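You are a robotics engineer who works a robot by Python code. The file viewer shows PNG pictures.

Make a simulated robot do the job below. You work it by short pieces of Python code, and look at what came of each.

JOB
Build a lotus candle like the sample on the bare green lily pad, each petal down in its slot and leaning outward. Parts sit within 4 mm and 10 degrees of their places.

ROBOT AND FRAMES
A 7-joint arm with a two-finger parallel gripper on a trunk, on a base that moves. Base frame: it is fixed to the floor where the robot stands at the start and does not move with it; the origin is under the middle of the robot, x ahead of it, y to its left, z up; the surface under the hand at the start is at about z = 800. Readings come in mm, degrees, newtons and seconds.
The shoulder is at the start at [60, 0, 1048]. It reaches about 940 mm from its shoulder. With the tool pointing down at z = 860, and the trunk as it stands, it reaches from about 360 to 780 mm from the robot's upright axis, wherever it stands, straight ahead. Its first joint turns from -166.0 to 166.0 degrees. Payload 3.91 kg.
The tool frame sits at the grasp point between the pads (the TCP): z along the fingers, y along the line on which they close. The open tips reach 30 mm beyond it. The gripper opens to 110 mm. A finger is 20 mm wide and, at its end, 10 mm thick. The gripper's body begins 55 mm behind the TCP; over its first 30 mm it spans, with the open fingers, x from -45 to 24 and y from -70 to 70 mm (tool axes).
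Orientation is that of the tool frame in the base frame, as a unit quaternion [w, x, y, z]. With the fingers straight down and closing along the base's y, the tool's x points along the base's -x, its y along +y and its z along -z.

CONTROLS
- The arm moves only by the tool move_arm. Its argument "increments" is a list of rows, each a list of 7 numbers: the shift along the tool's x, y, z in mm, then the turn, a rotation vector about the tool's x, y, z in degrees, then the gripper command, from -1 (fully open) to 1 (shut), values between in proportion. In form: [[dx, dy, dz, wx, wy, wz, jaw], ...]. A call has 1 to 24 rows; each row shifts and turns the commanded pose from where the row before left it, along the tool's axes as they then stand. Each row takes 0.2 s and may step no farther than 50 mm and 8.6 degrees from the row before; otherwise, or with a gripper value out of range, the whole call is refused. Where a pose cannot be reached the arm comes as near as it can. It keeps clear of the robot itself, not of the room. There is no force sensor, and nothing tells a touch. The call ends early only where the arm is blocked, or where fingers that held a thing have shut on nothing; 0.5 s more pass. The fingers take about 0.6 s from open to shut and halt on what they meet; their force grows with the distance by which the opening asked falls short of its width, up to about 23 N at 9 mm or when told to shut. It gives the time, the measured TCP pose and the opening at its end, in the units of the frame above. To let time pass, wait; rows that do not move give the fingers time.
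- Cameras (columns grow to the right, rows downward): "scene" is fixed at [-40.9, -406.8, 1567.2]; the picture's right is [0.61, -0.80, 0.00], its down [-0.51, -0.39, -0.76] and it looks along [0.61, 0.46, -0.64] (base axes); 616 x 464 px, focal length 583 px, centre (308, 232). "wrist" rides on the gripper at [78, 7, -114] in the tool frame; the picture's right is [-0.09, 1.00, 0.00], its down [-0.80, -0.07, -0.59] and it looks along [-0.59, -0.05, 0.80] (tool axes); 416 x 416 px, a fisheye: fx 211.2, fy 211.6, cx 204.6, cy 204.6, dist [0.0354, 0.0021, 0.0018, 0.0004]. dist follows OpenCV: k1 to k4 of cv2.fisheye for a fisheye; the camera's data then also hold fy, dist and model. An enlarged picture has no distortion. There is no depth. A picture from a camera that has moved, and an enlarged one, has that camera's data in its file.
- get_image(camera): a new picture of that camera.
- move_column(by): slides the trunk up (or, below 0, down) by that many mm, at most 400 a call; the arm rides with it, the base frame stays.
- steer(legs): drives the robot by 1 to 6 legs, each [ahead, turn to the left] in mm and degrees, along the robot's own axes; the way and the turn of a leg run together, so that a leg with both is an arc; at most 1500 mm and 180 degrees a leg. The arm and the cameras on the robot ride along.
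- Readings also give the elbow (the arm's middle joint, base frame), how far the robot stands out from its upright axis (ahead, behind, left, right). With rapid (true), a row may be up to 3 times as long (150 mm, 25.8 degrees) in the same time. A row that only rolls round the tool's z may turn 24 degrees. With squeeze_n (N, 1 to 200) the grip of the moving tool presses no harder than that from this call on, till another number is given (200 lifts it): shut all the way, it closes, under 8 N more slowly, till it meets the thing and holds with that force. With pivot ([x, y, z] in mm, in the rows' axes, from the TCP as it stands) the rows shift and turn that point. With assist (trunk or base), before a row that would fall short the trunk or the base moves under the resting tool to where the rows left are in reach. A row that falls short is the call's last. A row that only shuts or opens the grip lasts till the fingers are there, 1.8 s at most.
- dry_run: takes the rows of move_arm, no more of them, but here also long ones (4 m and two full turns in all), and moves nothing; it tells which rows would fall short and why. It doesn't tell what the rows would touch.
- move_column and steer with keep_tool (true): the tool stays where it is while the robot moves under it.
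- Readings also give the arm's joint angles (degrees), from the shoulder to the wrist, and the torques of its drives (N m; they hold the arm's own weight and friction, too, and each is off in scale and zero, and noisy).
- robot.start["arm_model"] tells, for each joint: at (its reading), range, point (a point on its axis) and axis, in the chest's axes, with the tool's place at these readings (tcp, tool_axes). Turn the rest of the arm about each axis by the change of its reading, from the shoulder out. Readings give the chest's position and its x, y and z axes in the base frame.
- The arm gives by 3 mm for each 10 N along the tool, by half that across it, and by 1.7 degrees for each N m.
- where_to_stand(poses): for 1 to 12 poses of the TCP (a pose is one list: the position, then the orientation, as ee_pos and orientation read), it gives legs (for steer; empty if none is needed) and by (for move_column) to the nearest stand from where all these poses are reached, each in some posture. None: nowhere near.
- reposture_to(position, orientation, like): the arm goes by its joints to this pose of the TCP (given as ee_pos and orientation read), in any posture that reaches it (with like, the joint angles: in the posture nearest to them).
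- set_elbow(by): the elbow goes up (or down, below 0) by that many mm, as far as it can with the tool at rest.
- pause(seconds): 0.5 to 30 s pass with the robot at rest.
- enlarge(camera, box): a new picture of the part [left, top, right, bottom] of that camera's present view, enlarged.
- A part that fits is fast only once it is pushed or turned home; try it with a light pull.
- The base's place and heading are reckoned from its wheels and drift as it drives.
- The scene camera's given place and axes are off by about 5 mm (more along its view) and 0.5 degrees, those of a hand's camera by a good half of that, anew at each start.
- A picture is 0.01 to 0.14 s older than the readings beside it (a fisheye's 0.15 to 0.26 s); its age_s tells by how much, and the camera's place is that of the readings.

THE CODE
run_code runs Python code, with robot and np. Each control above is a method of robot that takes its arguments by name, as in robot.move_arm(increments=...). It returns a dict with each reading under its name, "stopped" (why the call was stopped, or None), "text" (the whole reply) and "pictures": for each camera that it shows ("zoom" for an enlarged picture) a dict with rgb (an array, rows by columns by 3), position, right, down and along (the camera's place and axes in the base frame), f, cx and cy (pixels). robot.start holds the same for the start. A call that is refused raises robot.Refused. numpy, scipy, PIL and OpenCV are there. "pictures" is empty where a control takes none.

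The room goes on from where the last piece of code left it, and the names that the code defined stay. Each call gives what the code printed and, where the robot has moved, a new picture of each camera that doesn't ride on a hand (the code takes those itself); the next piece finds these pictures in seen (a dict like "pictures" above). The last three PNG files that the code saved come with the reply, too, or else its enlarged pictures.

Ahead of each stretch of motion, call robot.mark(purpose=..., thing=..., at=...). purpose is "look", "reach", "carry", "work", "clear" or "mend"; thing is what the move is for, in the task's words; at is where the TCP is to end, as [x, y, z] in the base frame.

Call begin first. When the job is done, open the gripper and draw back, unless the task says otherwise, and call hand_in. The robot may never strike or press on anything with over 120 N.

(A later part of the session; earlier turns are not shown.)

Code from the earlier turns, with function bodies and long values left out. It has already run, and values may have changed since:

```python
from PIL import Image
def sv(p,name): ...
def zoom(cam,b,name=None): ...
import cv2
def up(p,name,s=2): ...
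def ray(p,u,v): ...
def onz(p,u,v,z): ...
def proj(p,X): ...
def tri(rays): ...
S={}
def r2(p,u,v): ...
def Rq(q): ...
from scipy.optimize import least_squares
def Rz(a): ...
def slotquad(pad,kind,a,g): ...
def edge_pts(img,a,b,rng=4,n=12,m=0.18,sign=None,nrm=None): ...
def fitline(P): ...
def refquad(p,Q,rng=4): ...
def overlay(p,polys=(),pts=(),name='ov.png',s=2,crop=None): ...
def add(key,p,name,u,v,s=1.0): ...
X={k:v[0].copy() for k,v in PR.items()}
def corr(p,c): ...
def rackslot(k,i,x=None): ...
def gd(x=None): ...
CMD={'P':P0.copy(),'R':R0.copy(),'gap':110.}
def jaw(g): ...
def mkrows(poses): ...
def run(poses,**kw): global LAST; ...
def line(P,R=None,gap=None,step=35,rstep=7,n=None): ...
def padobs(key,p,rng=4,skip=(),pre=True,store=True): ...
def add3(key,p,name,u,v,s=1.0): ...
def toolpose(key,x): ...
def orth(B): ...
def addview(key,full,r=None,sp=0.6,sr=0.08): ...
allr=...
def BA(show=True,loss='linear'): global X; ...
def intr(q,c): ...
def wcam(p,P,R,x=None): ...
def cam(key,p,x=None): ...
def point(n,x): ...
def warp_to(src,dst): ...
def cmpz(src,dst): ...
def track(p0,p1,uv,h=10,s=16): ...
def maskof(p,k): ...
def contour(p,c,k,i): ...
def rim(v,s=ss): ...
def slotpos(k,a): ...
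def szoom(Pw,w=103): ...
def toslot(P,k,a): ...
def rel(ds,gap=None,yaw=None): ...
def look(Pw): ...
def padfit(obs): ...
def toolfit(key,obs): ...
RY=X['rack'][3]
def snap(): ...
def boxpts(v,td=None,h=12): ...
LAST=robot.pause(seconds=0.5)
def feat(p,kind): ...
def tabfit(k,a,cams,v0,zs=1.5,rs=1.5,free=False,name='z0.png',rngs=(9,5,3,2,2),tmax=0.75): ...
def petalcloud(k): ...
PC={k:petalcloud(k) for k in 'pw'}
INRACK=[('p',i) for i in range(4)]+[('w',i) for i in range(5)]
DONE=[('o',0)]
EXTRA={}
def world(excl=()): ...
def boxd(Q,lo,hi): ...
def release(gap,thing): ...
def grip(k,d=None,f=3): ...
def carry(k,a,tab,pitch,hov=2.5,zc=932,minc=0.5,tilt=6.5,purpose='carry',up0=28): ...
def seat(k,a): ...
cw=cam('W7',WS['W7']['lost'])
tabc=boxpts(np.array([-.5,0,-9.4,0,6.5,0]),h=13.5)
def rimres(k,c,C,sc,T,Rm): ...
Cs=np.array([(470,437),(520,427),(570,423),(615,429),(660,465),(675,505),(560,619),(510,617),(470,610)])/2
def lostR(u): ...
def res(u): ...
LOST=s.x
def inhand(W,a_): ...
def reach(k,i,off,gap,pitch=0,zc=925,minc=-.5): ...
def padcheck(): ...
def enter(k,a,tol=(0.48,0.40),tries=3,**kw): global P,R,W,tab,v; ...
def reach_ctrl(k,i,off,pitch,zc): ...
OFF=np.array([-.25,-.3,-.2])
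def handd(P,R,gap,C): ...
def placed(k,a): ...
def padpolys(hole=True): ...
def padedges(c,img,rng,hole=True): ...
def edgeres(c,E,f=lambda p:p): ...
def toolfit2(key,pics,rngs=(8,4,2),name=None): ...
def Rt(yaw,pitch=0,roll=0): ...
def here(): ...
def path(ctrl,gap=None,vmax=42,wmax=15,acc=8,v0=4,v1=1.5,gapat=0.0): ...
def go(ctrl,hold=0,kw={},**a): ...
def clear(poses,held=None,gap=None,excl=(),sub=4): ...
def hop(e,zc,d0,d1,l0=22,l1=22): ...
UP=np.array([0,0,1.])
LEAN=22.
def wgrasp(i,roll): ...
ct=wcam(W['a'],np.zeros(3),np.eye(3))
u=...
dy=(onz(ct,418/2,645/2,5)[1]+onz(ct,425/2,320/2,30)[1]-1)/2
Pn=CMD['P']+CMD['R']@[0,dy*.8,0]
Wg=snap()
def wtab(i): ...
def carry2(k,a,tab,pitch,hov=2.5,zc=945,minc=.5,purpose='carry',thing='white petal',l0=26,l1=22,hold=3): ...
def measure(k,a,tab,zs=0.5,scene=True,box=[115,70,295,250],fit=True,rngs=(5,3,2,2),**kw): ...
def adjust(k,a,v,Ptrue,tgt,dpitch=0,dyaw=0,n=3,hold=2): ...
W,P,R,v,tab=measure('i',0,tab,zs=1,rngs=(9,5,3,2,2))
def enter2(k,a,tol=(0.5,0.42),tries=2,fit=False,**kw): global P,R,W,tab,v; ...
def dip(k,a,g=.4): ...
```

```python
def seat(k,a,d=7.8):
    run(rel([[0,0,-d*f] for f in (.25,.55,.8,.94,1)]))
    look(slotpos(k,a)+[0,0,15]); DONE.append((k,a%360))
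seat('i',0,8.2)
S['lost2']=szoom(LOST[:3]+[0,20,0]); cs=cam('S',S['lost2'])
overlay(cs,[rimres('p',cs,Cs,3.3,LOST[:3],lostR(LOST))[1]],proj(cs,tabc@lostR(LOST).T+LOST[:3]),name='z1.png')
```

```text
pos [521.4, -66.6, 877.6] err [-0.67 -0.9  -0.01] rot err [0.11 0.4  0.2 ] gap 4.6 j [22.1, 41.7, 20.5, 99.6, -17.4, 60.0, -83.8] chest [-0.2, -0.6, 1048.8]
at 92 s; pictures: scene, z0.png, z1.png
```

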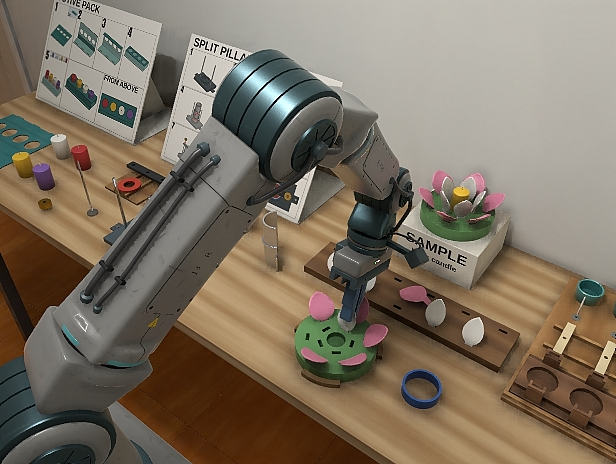

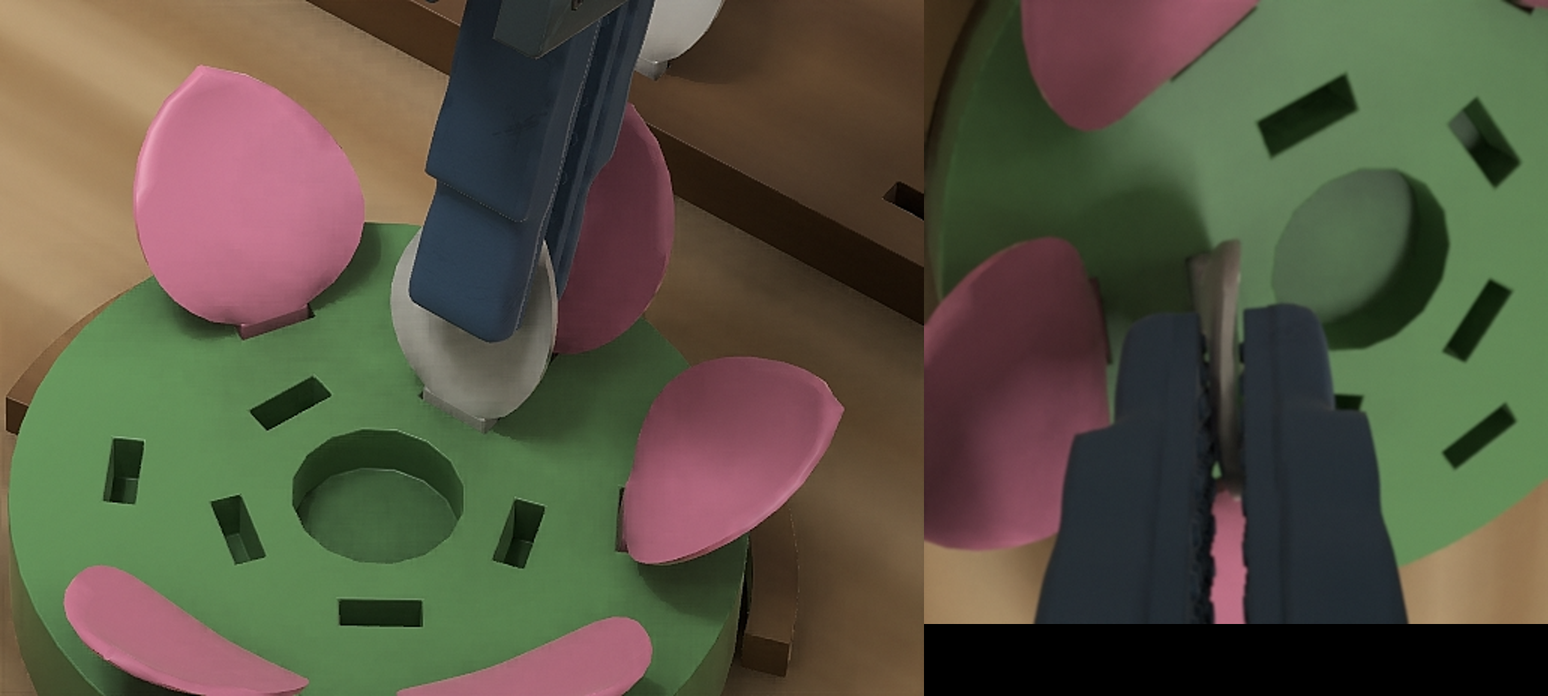

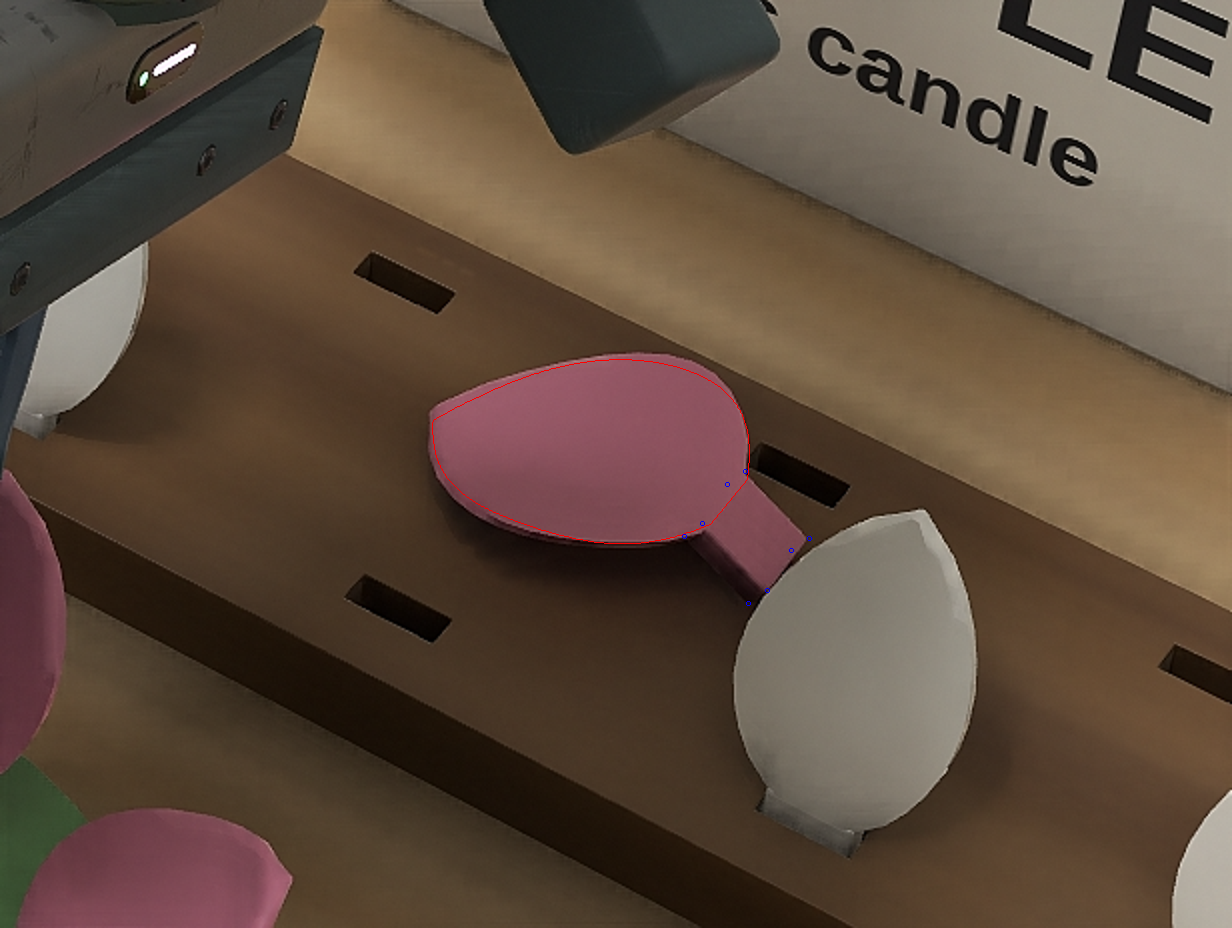

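```python
def blob(c,k,uv):
    m=cv2.morphologyEx(maskof(c,k).astype(np.uint8),cv2.MORPH_OPEN,np.ones((3,3))); n,lab=cv2.connectedComponents(m)
    cs_,_=cv2.findContours((lab==lab[int(uv[1]),int(uv[0])]).astype(np.uint8),cv2.RETR_EXTERNAL,cv2.CHAIN_APPROX_NONE); return max(cs_,key=len)[:,0,:]+.5
def lostfit(cams,u0,sg):
    D=[]
    for c in cams:
        T,Rm=u0[:3],lostR(u0); C=blob(c,'p',proj(c,T+Rm@[15,0,18])[0])[::3]; sc=c['f']/((T-c['position'])@c['along'])
        tb=proj(c,np.array([[-1,y,z] for y in (-6,-2,2,6) for z in (-9,-6,-3,0,2)])@Rm.T+T)
        D.append((c,C[np.linalg.norm(C[:,None]-tb[None],axis=2).min(1)>6*sc],sc))
    f=lambda u:np.concatenate([rimres('p',c,C,sc,u[:3],lostR(u))[0]/.4 for c,C,sc in D]+[(u-u0)/sg])
    s=least_squares(lambda w:(lambda o:o/(1+(o/2)**2)**.35)(f(u0+w*sg)),np.zeros(6),diff_step=None); u=u0+s.x*sg
    print('lost',u,np.sqrt((s.fun**2).mean())*.4); return u,D
u0=LOST.copy(); u0[5]=0
LOST,_=lostfit([cs],u0,np.array([2,2,.1,3,.5,.05])); EXTRA['lost']=LOST[:3]+PC['p']@lostR(LOST).T
TH=28; cl=LOST[:3]+lostR(LOST)@[10.5,0,18.9]; R_=Rt(LOST[3],TH); g=cl-R_@[1.5,0,26]; print(cl,g,(g+R_@[-10,0,30])[2]-X['rack'][2])
release(15,'white petal')
c=hop(np.r_[g-OFF+[0,0,16],LOST[3],TH,0],918,-CMD['R'][:,2],UP,22,15)
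assert clear(path(c,gap=56,gapat=.3)[0])>0
robot.mark(purpose='mend',thing='dropped pink petal',at=g.tolist())
go(c,gap=56,gapat=.3,hold=2)
W=snap(); W['s']=szoom(cl); up(W['s'],'z1.png'); cw=cam(W['key'],W['a'])
u,D=lostfit([cw],LOST,np.array([2,2,.3,3,.3,.05]))
overlay(cw,[rimres('p',cw,Cs,3.3,u[:3],lostR(u))[1]],list(proj(cw,tabc@lostR(u).T+u[:3])),name='z0.png')
```

```text
lost [ 648.21 -135.3   822.8    79.53   58.9     0.02] 0.3718278418380096
[ 652.14 -114.06  823.58] [ 654.6  -100.75  845.83] -0.5303133713924808
pos [521.5, -66.5, 877.4] err [-0.57 -0.8  -0.21] rot err [0.11 0.4  0.2 ] gap 15.2 j [22.0, 41.7, 20.5, 99.6, -17.4, 60.0, -83.8] chest [-0.1, -0.7, 1048.8]
clearance [(('i', 0), -1.5), (('o', 0), 9.9), ('lost', 9.9), (('sample', 180), 18.4), (('o', 300), 24.2), (('o', 60), 25.8)]
Traceback (most recent call last):
  File "code58", line 19, in <module>
    assert clear(path(c,gap=56,gapat=.3)[0])>0
           ^^^^^^^^^^^^^^^^^^^^^^^^^^^^^^^^^^^
AssertionError
at 92 s; pictures: scene
```

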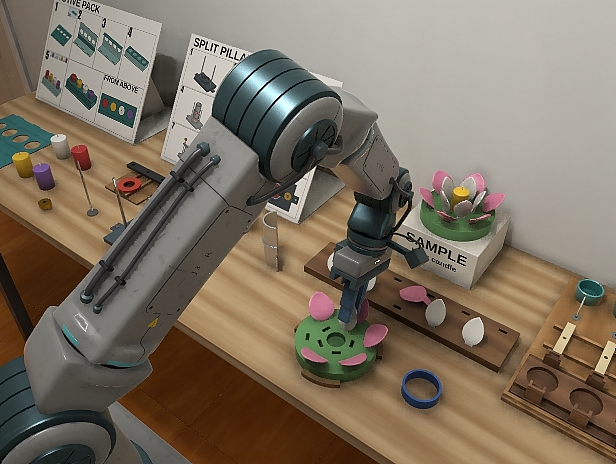

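```python
LOST=np.array([651.03,-138.28,822.8,90.5,53.6,0.]); EXTRA['lost']=LOST[:3]+PC['p']@lostR(LOST).T
cl=LOST[:3]+lostR(LOST)@[10.5,0,18.9]; R_=Rt(LOST[3],TH); g=cl-R_@[1.5,0,26]; print(cl,g,(g+R_@[-10,0,30])[2]-X['rack'][2])
def outdir(): return -Rt(CMD['yaw'],28)[:,2]
c=hop(np.r_[g-OFF+[0,0,16],LOST[3],TH,0],918,outdir(),UP,22,15)
assert clear(path(c,gap=56,gapat=.35)[0],excl=[('i',0)])>0
robot.mark(purpose='mend',thing='dropped pink petal',at=g.tolist())
go(c,gap=56,gapat=.35,hold=2)
W=snap(); W['s']=szoom(cl); cw=cam(W['key'],W['a'])
overlay(W['s'],pts=proj(cam('S',W['s']),[point(('fin',W['key'],a,b),X) for a in (1,-1) for b in (1,-1)]),name='z1.png')
overlay(cw,[rimres('p',cw,Cs,3.3,LOST[:3],lostR(LOST))[1]],list(proj(cw,tabc@lostR(LOST).T+LOST[:3]))+list(proj(cw,[point(n,X) for n in allr if n[0]=='rack'])),name='z0.png',s=3)
```

```text
[ 650.84 -116.84  825.56] [ 650.72 -103.31  847.82] 1.4582300532658792
clearance [('lost', 9.5), (('o', 0), 9.5), (('sample', 180), 23.8), (('o', 300), 24.2), (('o', 60), 25.8), (('w', 1), 26.5)]
13 rows {'rapid': True}
pos [650.6, -103.3, 862.1] err [-0.37 -0.29 -1.92] rot err [ 0.1   0.18 -0.13] gap 55.5 j [4.8, 50.2, 6.4, 84.5, -42.4, 53.6, -62.8] chest [-0.2, -0.7, 1048.8]
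W42 ee [650.6, -103.3, 862.1] fromcam [ 651.85 -102.19  862.53] cmd [ 650.97 -103.01  864.02]
at 95 s; pictures: scene, z1.png, z0.png
```

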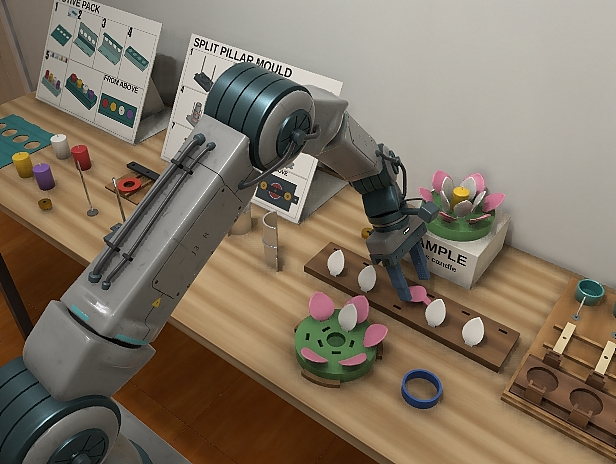

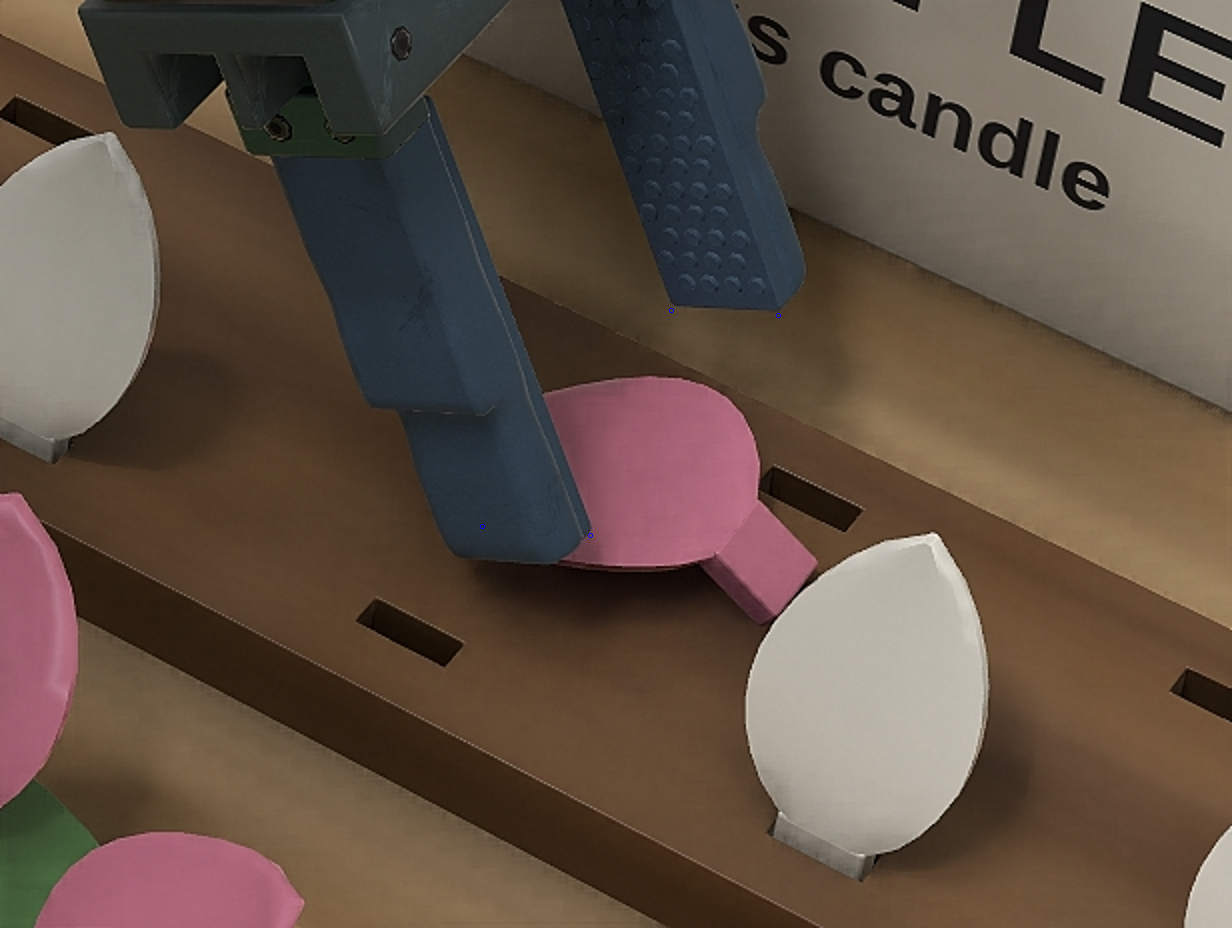

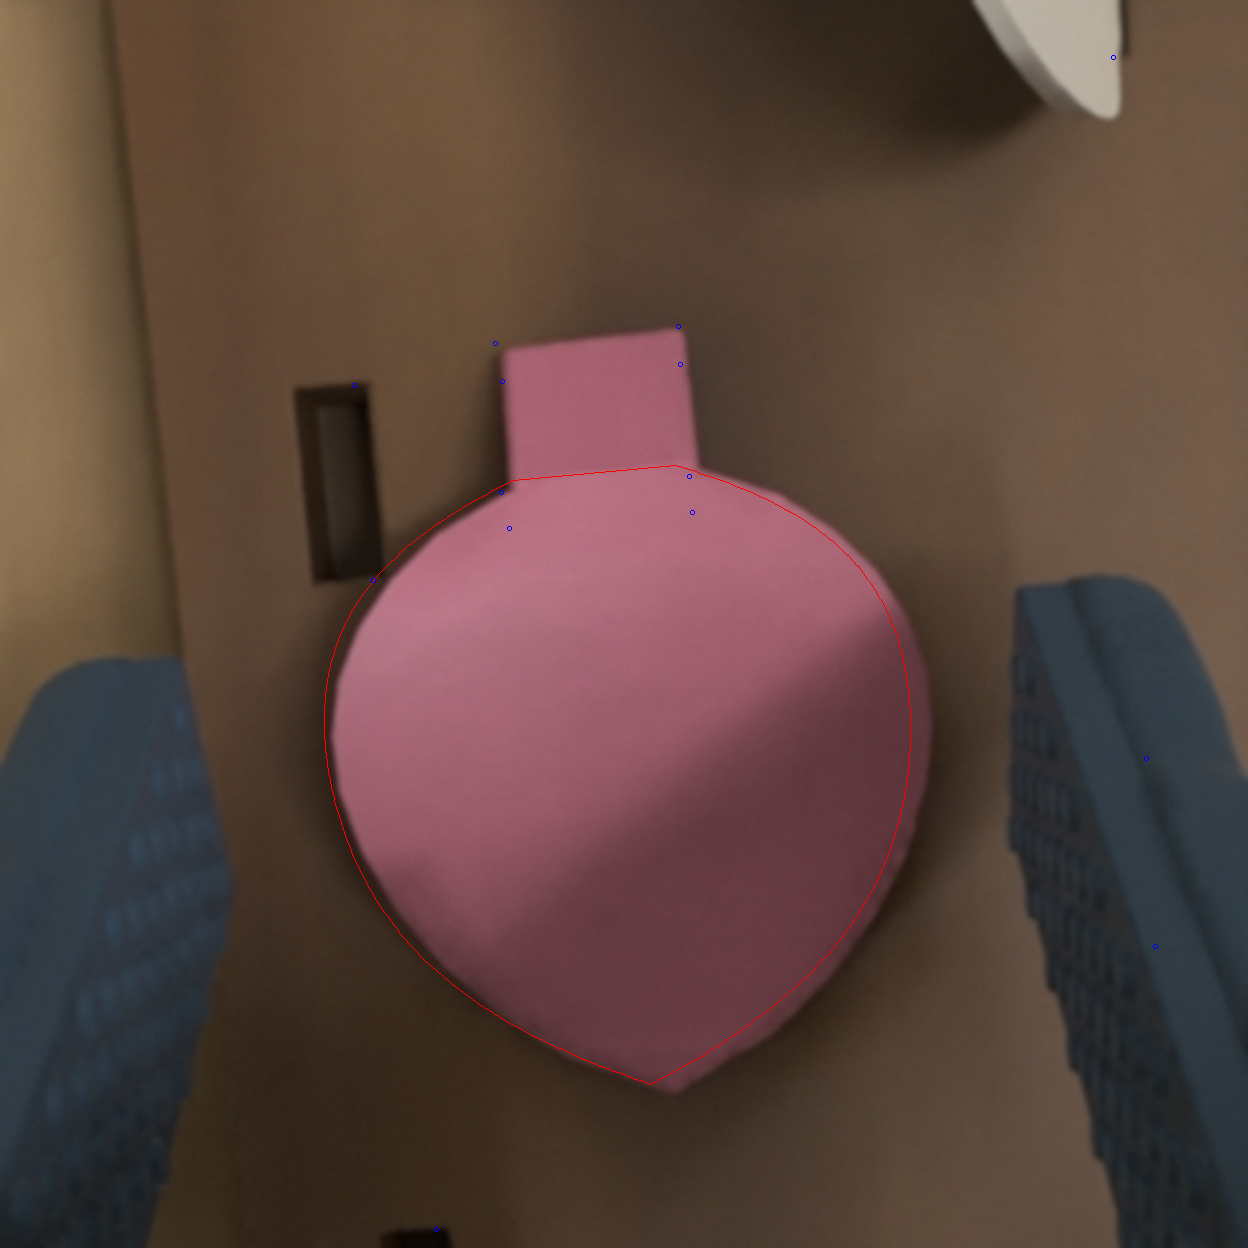

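```python
key=W['key']
ob=[(key,W['a'],n,np.array(q)/3,1.) for n,q in ((('rack','p',3,-1),(368,381)),(('rack','p',2,-1),(447,1227)),(('rack','w',3,1),(1130,55)))]+[('S',W['s'],('fin',key,a,b),np.array(q)/2,1.) for a,b,q in ((1,-1,(778,311)),(-1,-1,(672,305)),(1,1,(591,531)))]
P,R=toolfit(key,ob); cw=cam(key,W['a'])
A=onz(cw,593/3,337/3,819.3); B=onz(cw,674/3,1094/3,817); Lw=onz(cw,332/3,745/3,825.5); Rw=onz(cw,932/3,725/3,825.5)
yaw=np.degrees(np.arctan2(*(B-A)[1::-1])); print(A,B,yaw,Lw,Rw,np.linalg.norm(Lw-Rw))
cl=np.array([(Lw[0]+Rw[0])/2,A[1]+(B[1]-A[1])*0.52,825.5]); print(cl)
R_=Rt(yaw,TH); g=cl-R_@[1.5,0,26]; e=g-np.array([.6,0,-.8]); print(g,e)
go([np.r_[e+[0,0,6],yaw,TH,0],np.r_[e,yaw,TH,0]],vmax=6,wmax=3,hold=1,v0=3,v1=1)
W=snap(); W['s']=szoom(cl); up(W['s'],'z1.png'); up(W['a'],'z0.png')
```

```text
W42 rms 0.61 v [ 0.96  0.3  -0.07 -0.02 -0.02  0.05] tool [ 652.19 -102.44  862.24] -cmd [ 1.21  0.57 -1.77] [ 0.11  0.21 -0.03]
[ 651.66 -146.83  819.3 ] [649.66 -87.71 817.  ] 91.93563322132196 [ 673.36 -117.74  825.5 ] [ 628.26 -115.94  825.5 ] 45.12866781199521
[ 650.81 -116.09  825.5 ]
[ 650.35 -102.56  847.75] [ 649.75 -102.56  848.55]
5 rows {}
pos [650.5, -103.0, 846.8] err [ 0.75 -0.44 -1.75] rot err [-0.15 -0.04 -0.09] gap 55.5 j [4.5, 51.3, 5.9, 85.5, -43.6, 51.3, -62.2] chest [-0.2, -0.6, 1048.9]
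W43 ee [650.5, -103.0, 846.8] fromcam [ 651.21 -102.28  846.41] cmd [ 649.75 -102.56  848.55]
at 96 s; pictures: scene, z1.png, z0.png
```

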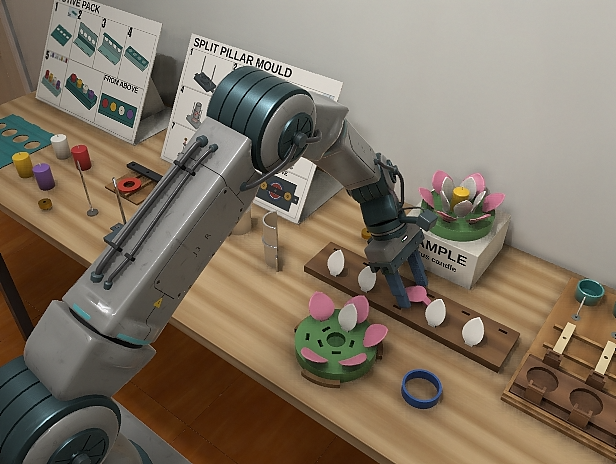

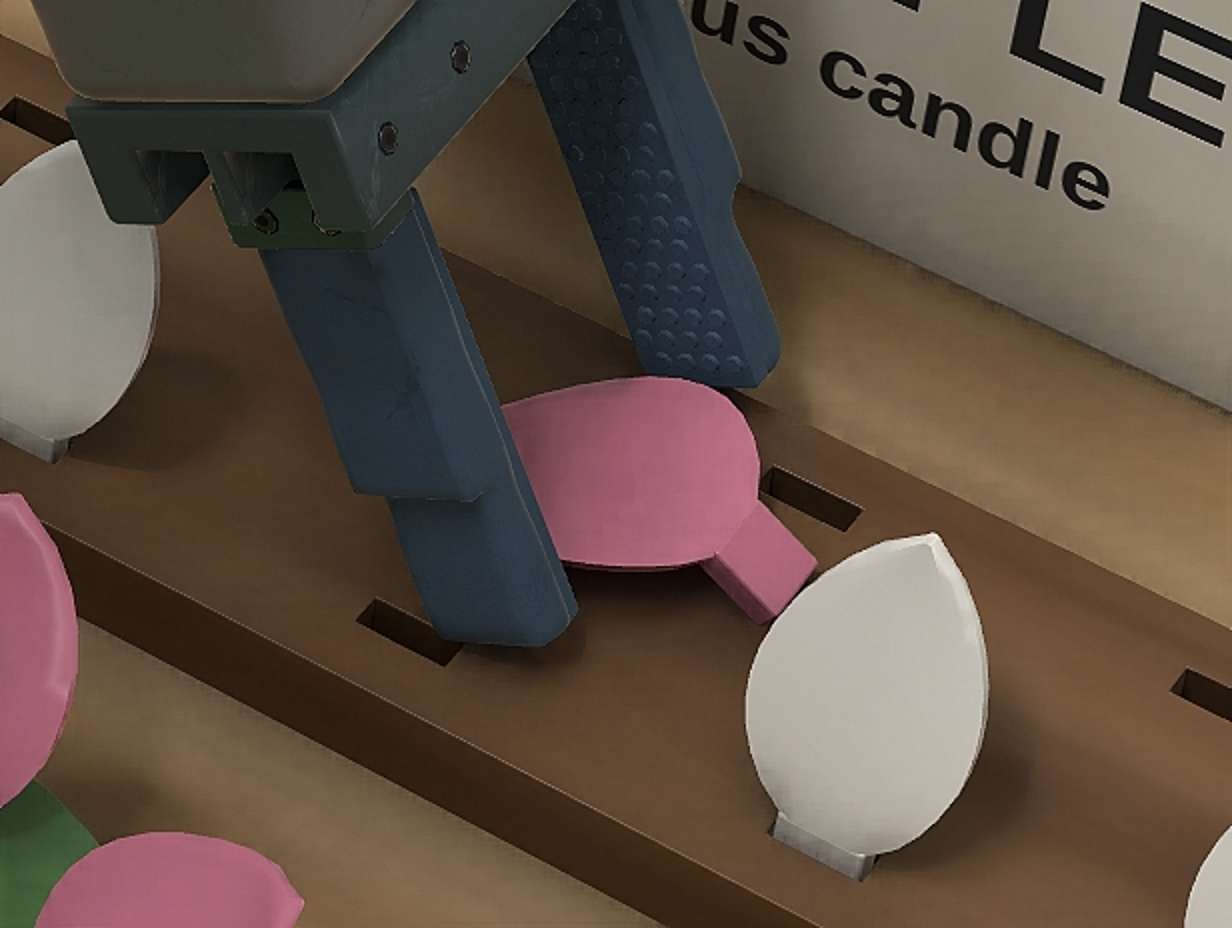

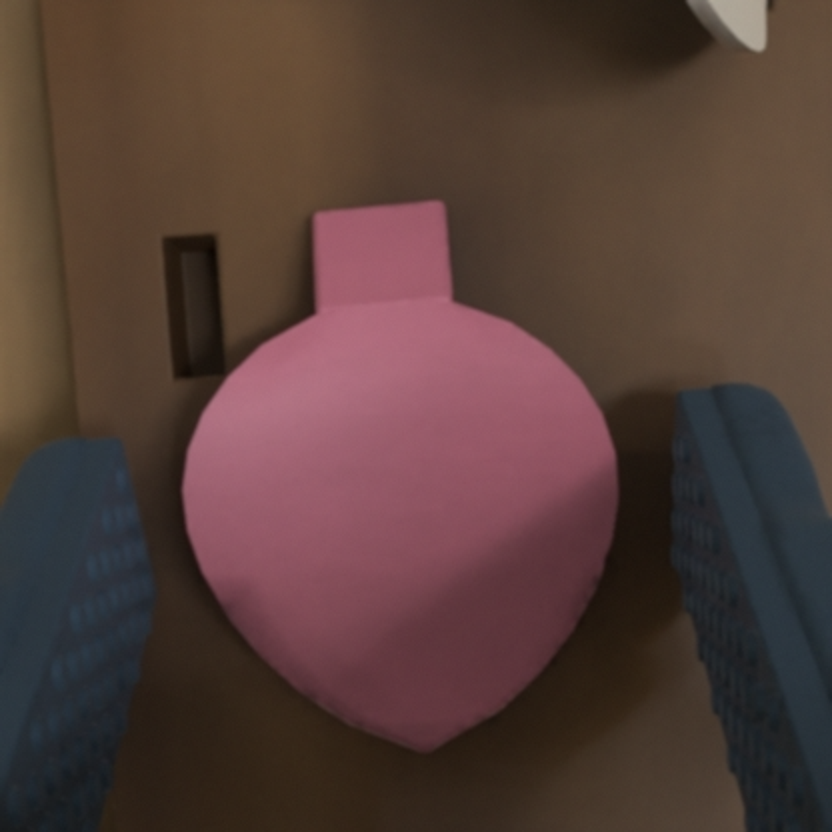

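```python
run(rel([[0,0,0]],gap=0),squeeze_n=3)
Wg=snap(); Wg['s']=szoom(cl); up(Wg['s'],'z1.png'); up(Wg['a'],'z0.png')
P_,R_,_=toolpose(Wg['key'],X); tab=R_.T@(np.array([651.6,-145.7,817.3])-P_); print(tab)
for pt in (-32,-28):
    yaw=X['pad'][3]+120; R2=Rt(yaw,pt); e=slotpos('o',120)+[0,0,4]-R2@tab
    ps,_=path(hop(np.r_[e,yaw,pt,0],930,UP,UP)); print(len(ps),robot.dry_run(increments=mkrows(ps))['text'])
```

```text
pos [650.4, -102.8, 846.8] err [ 0.65 -0.24 -1.75] rot err [ 0.01 -0.    0.07] gap 44.2 j [4.5, 51.2, 5.8, 85.7, -43.8, 51.0, -62.2] chest [-0.2, -0.6, 1048.8]
W44 ee [650.4, -102.8, 846.8] fromcam [ 651.12 -101.86  846.32] cmd [ 649.75 -102.56  848.55]
[24.57  0.68 46.19]
13 every row is in reach
13 every row is in reach
at 98 s; pictures: scene, z1.png, z0.png
```

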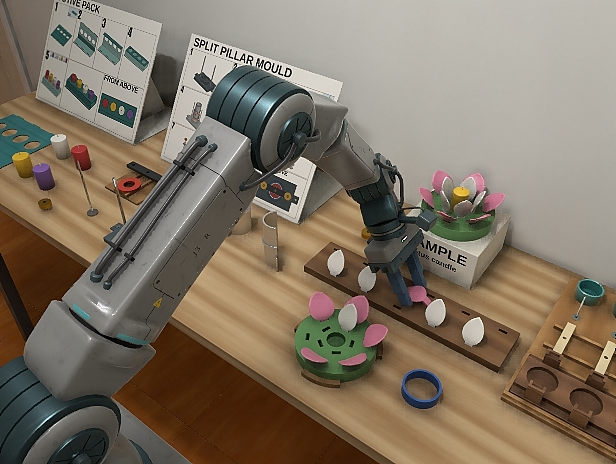

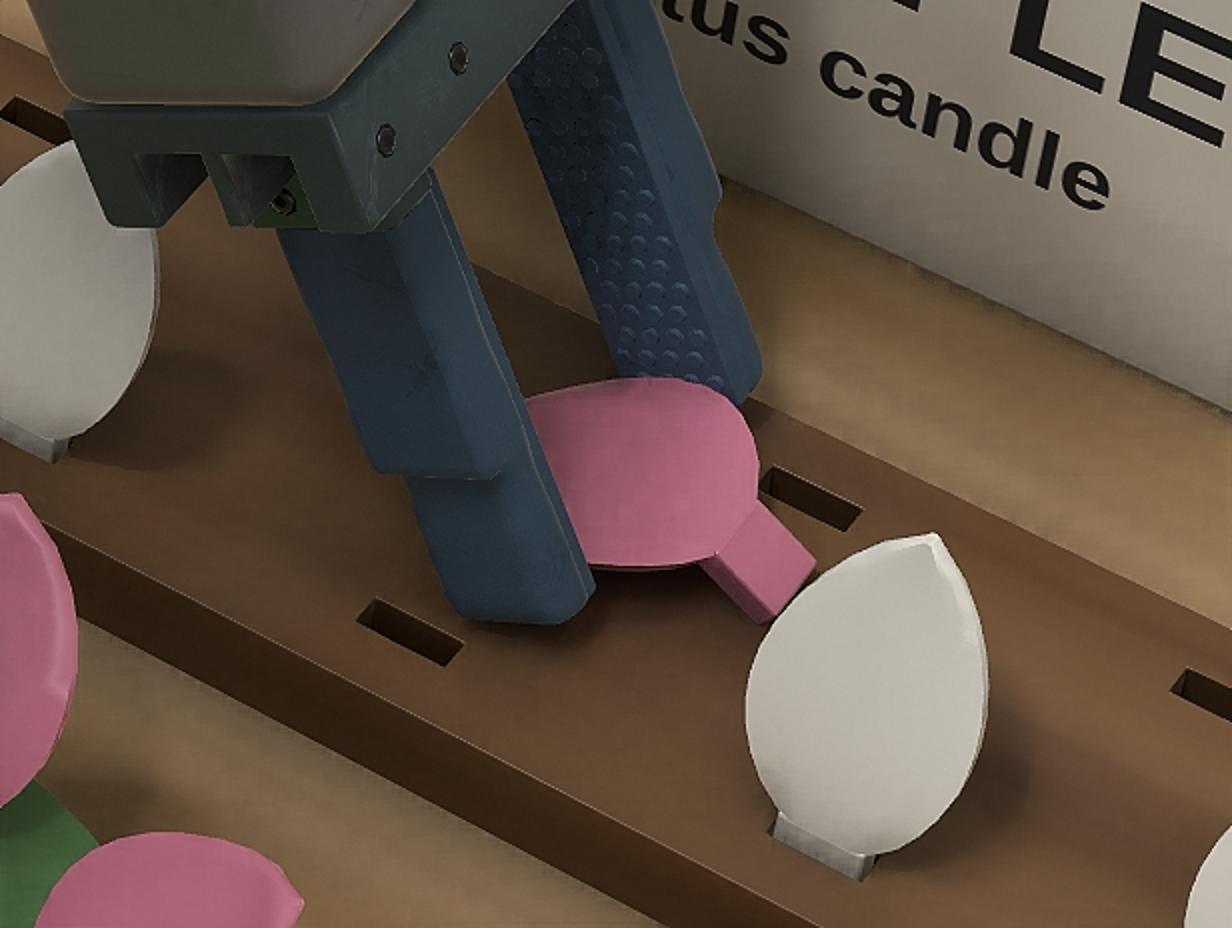

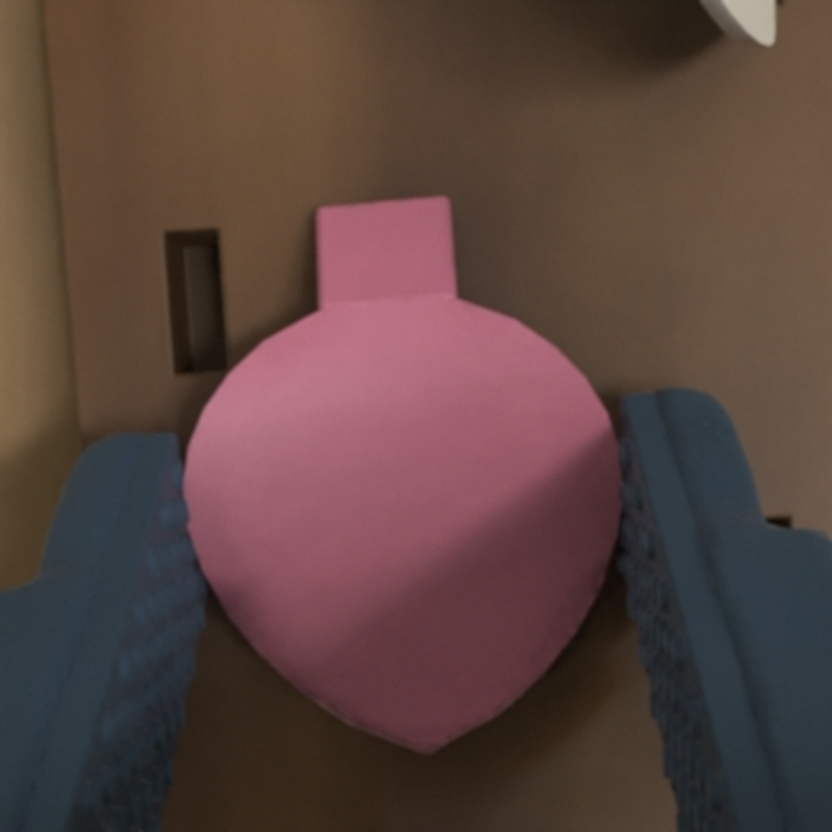

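```python
ct=wcam(Wg['a'],np.zeros(3),np.eye(3)); f_=onz(ct,383/2,202/2,45); print(f_); tab=np.array([f_[0]-1.95,f_[1],46.2])
del EXTRA['lost']
OFF=np.array([.1,-.2,-.6])
carry2('o',120,tab,-32,hov=3.5,zc=940,purpose='mend',thing='dropped pink petal')
W,P,R,v,tab=measure('o',120,tab,zs=1,rngs=(9,5,3,2,2),box=[115,20,295,200],tmax=.55)
```

```text
[26.39  0.26 45.  ]
clearance [(('o', 60), 7.7), (('o', 180), 8.1), (('w', 1), 12.2), (('i', 0), 17.8), (('w', 3), 22.1), (('sample', 180), 25.2)]
17 rows {'rapid': True}
pos [459.3, -28.1, 880.9] err [-0.41 -0.19  1.27] rot err [ 0.17  0.3  -0.17] gap 44.4 j [46.1, 43.6, 40.1, 112.2, -2.8, 54.0, -127.8] chest [-0.1, -0.7, 1048.8]
W45 ee [459.3, -28.1, 880.9] fromcam [458.95 -27.34 881.14] cmd [459.71 -27.91 879.63]
W45 [139, 19] rms 0.28 v [ 0.11 -0.28 -0.79 -0.06 -0.04  0.04] tool [459.24 -28.   880.23] -cmd [-0.47 -0.09  0.6 ] [ 0.12  0.28 -0.06]
predicted [0.6  0.6  4.72]
tab in slot frame [ 0.89  0.57  4.39  0.77  0.32  0.4   4.6  13.9 ] rms px 0.21 [42, 11]
tab in tool [24.37  0.22 46.63]
at 101 s; pictures: scene, z0.png, z1.png
```

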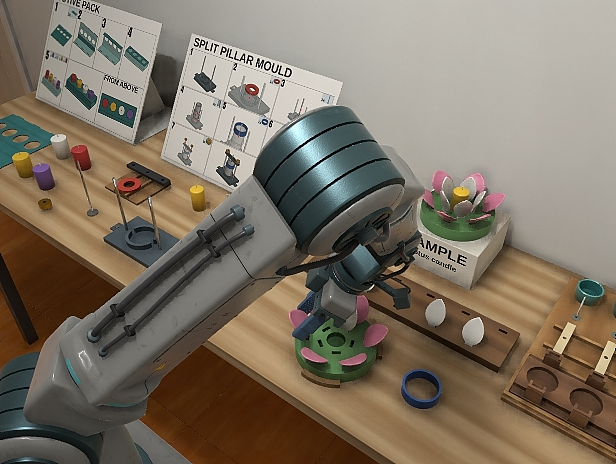

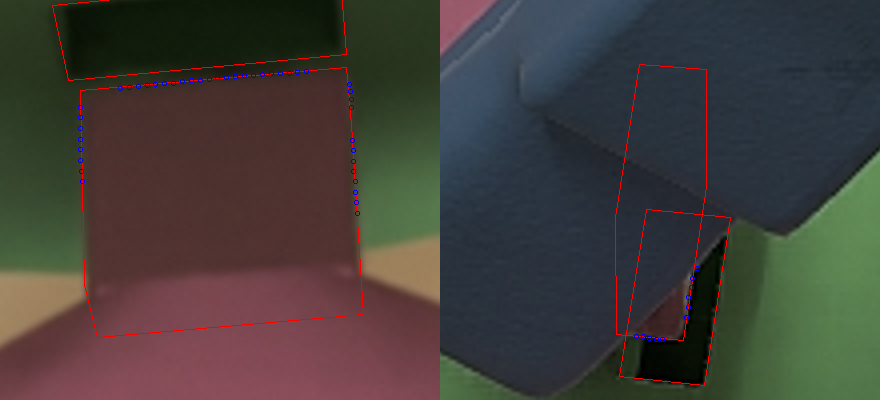

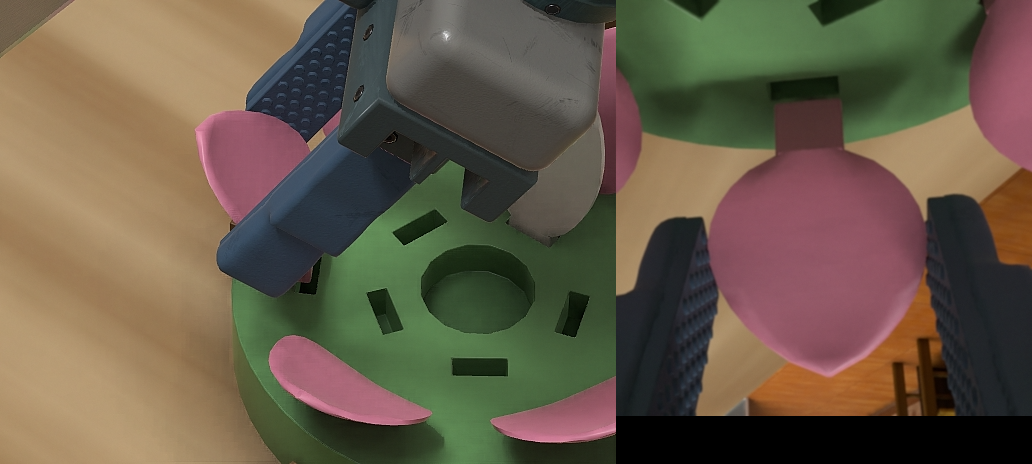

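```python
T_,e_=tri([ray(cam('S',W['s']),196,131),ray(cam(W['key'],W['a']),213,376)]); d=toslot(T_,'o',120)-v[:3]; tilt=np.degrees(np.arctan2(d[0],d[2])-np.arctan2(31.1,49)); print(d,e_,tilt)
assert abs(tilt)<3
UVP=np.array([213.,345])
ok=enter2('o',120,box=[115,20,295,200],tmax=.55); print(ok)
if ok: seat('o',120,7.6)
```

```text
[29.68 -0.37 49.46] [0.24, 0.24] -1.4333414487583447
pos [460.7, -29.4, 876.9] err [ 0.37 -1.17  0.76] rot err [ 0.17  0.3  -0.17] gap 44.4 j [45.8, 44.2, 39.8, 111.9, -3.1, 53.7, -127.7] chest [-0.2, -0.8, 1048.8]
W46 ee [460.7, -29.4, 876.9] fromcam [460.76 -28.23 876.85] cmd [460.33 -28.23 876.14]
W46 [129, 43] rms 0.24 v [ 0.03  0.8  -0.34 -0.07  0.01  0.1 ] tool [460.76 -28.02 876.53] -cmd [0.43 0.21 0.39] [ 0.1   0.25 -0.03]
predicted [ 0.08 -0.76  0.69]
tab in slot frame [-0.09 -0.7   0.8   0.98  0.06  0.5   4.6  13.9 ] rms px 0.23 [42, 6]
pos [460.7, -29.4, 877.0] err [ 0.77 -0.88  1.15] rot err [ 0.17  0.3  -0.17] gap 44.4 j [45.8, 44.2, 39.8, 111.9, -3.1, 53.7, -127.7] chest [-0.1, -0.7, 1048.8]
W47 ee [460.7, -29.4, 877.0] fromcam [460.77 -28.22 876.86] cmd [459.93 -28.52 875.85]
W47 [128, 28] rms 0.25 v [-0.03  0.42 -0.91 -0.02  0.03  0.08] tool [460.7  -28.39 876.02] -cmd [0.77 0.13 0.17] [ 0.15  0.28 -0.05]
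predicted [-0.16 -0.51  0.18]
tab in slot frame [-0.08 -0.48  0.13  1.1   0.61  1.13  4.6  13.9 ] rms px 0.25 [42, 11]
not centred
False
at 103 s; pictures: scene, z0.png, z1.png
```

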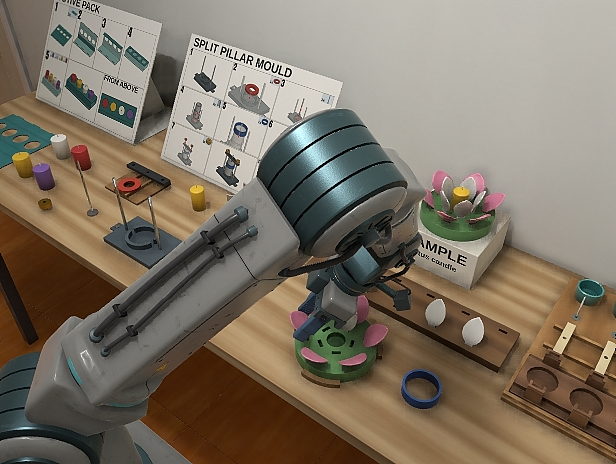

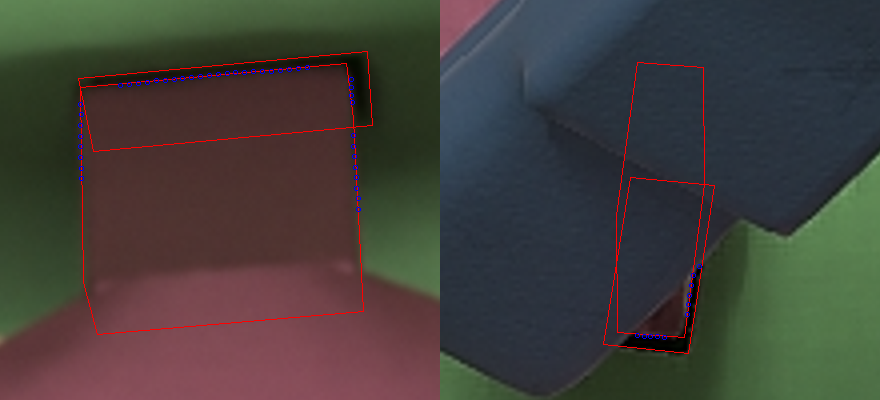

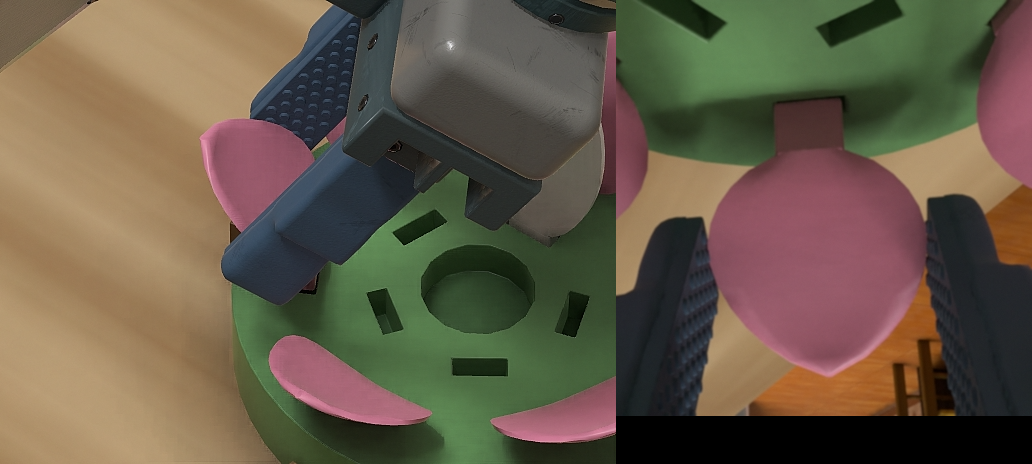

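```python
ok=dip('o',120,g=.5); print(ok)
if ok: seat('o',120,7.6)
```

```text
pos [461.3, -30.4, 873.5] err [ 1.63 -1.82  0.13] rot err [ 0.17  0.3  -0.17] gap 44.4 j [45.7, 44.6, 39.6, 111.8, -3.3, 53.6, -127.8] chest [-0.1, -0.8, 1048.8]
W48 ee [461.3, -30.4, 873.5] fromcam [459.09 -28.41 873.77] cmd [459.67 -28.58 873.37]
W48 [110, 41] rms 0.22 v [ 0.75  0.48 -0.19 -0.01 -0.04 -0.01] tool [460.95 -28.93 873.45] -cmd [ 1.28 -0.34  0.07] [ 0.22  0.23 -0.11]
tab now [-0.72 -0.53 -2.39]
moved in hand [0.31 0.37] 0.9944272
True
pos [460.8, -30.2, 866.9] err [ 1.13 -1.62  1.13] rot err [ 0.17  0.3  -0.17] gap 44.4 j [45.4, 45.5, 39.1, 111.8, -3.7, 52.7, -127.8] chest [-0.1, -0.7, 1048.8]
at 105 s; pictures: scene, z0.png
```

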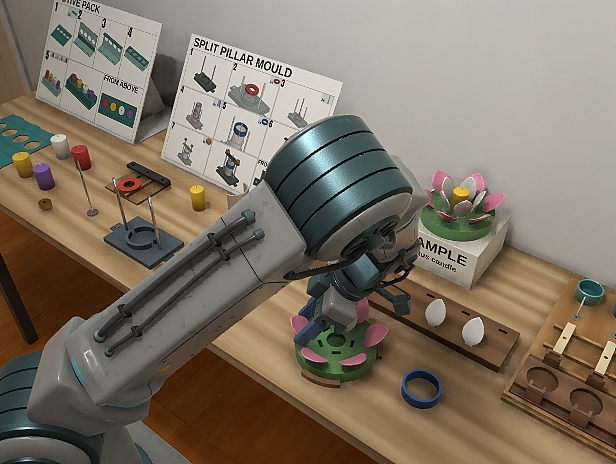

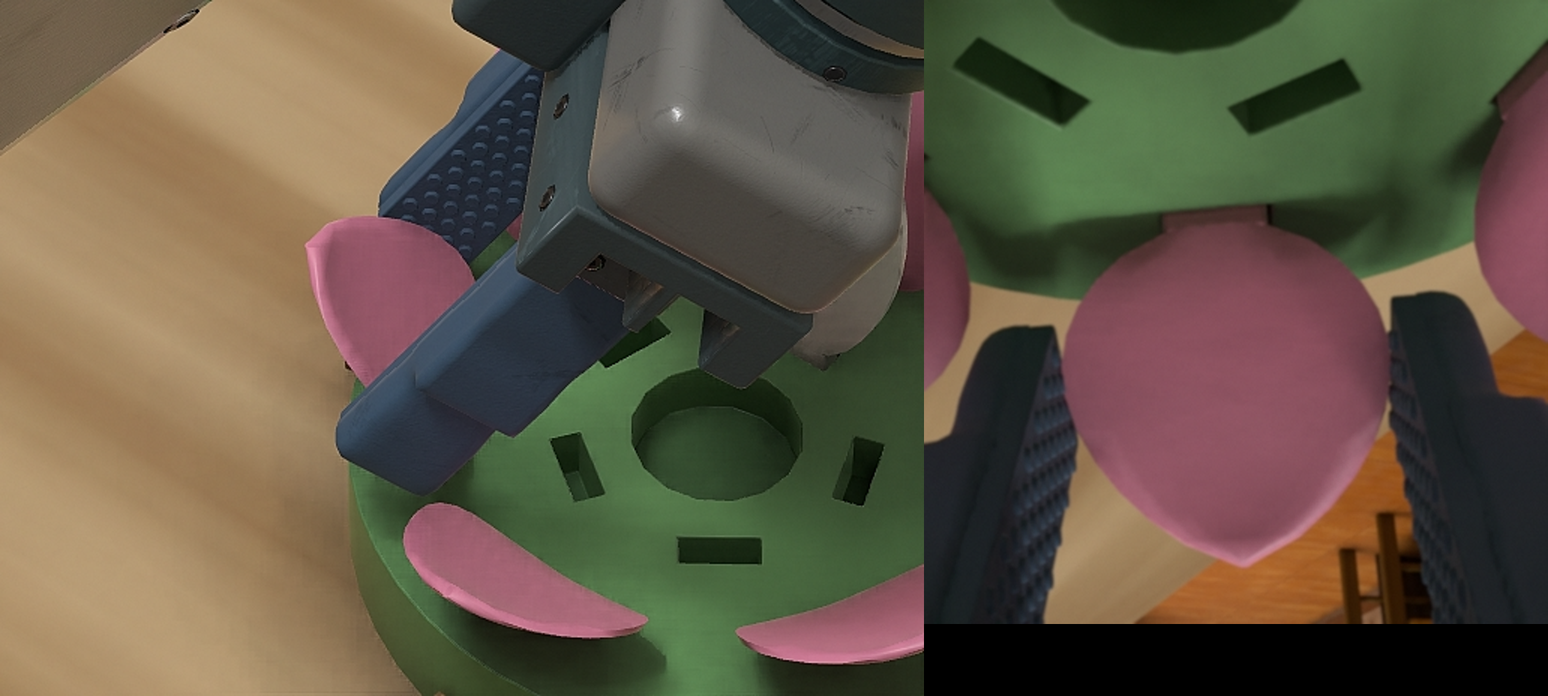

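```python
def wgrasp(i,roll):
    R_=Rt(RY,LEAN,roll); g=rackslot('w',i)+Rz(RY)@np.array([7.4,0,25.5])-R_@[0,0,30]-np.array([.4,-.3,-1.2])
    return np.r_[g,RY,LEAN,roll],-R_[:,2]
def wreach(i,roll,d0,excl=()):
    global W
    e,d1=wgrasp(i,roll); c=hop(e,922,d0,d1); kw=dict(gap=17 if CMD['gap']>30 else CMD['gap'],gapat=.45)
    assert clear(path(c,**kw)[0],excl=excl)>-.5
    robot.mark(purpose='reach',thing='white petal',at=e[:3].tolist())
    go(c,hold=1,**kw); W=snap(); q=padcheck()
    im=Image.new('RGB',(616+416,464)); im.paste(Image.fromarray(q['rgb']),(0,0)); im.paste(Image.fromarray(W['a']['rgb']),(616,0)); im.save('z2.png')
release(49,'dropped pink petal')
wreach(4,90,UP)
```

```text
pos [461.7, -28.5, 865.2] err [ 2.03  0.08 -0.57] rot err [ 0.26  0.25 -0.19] gap 50.0 j [45.4, 45.6, 39.1, 111.8, -3.8, 52.7, -127.8] chest [-0.1, -0.7, 1048.8]
clearance [(('o', 120), 0.9), (('o', 180), 1.0), (('o', 60), 1.1), (('w', 4), 3.8), (('i', 0), 21.3), (('w', 3), 28.6)]
16 rows {'rapid': True}
pos [633.1, -239.6, 869.4] err [ 1.39  0.44 -0.29] rot err [ 0.17  0.1  -0.01] gap 18.9 j [26.2, 65.5, 14.5, 50.6, -19.8, 86.8, -103.1] chest [-0.1, -0.8, 1048.8]
W49 ee [633.1, -239.6, 869.4] fromcam [ 632.85 -239.09  867.8 ] cmd [ 631.71 -240.04  869.69]
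S shift [ 0 -1] n 4
pad now (array([481.78, -65.28,   0.28]), np.float64(0.2584909312465663)) [481.55 -65.5  823.4    0.52]
at 110 s; pictures: scene, z2.png
```

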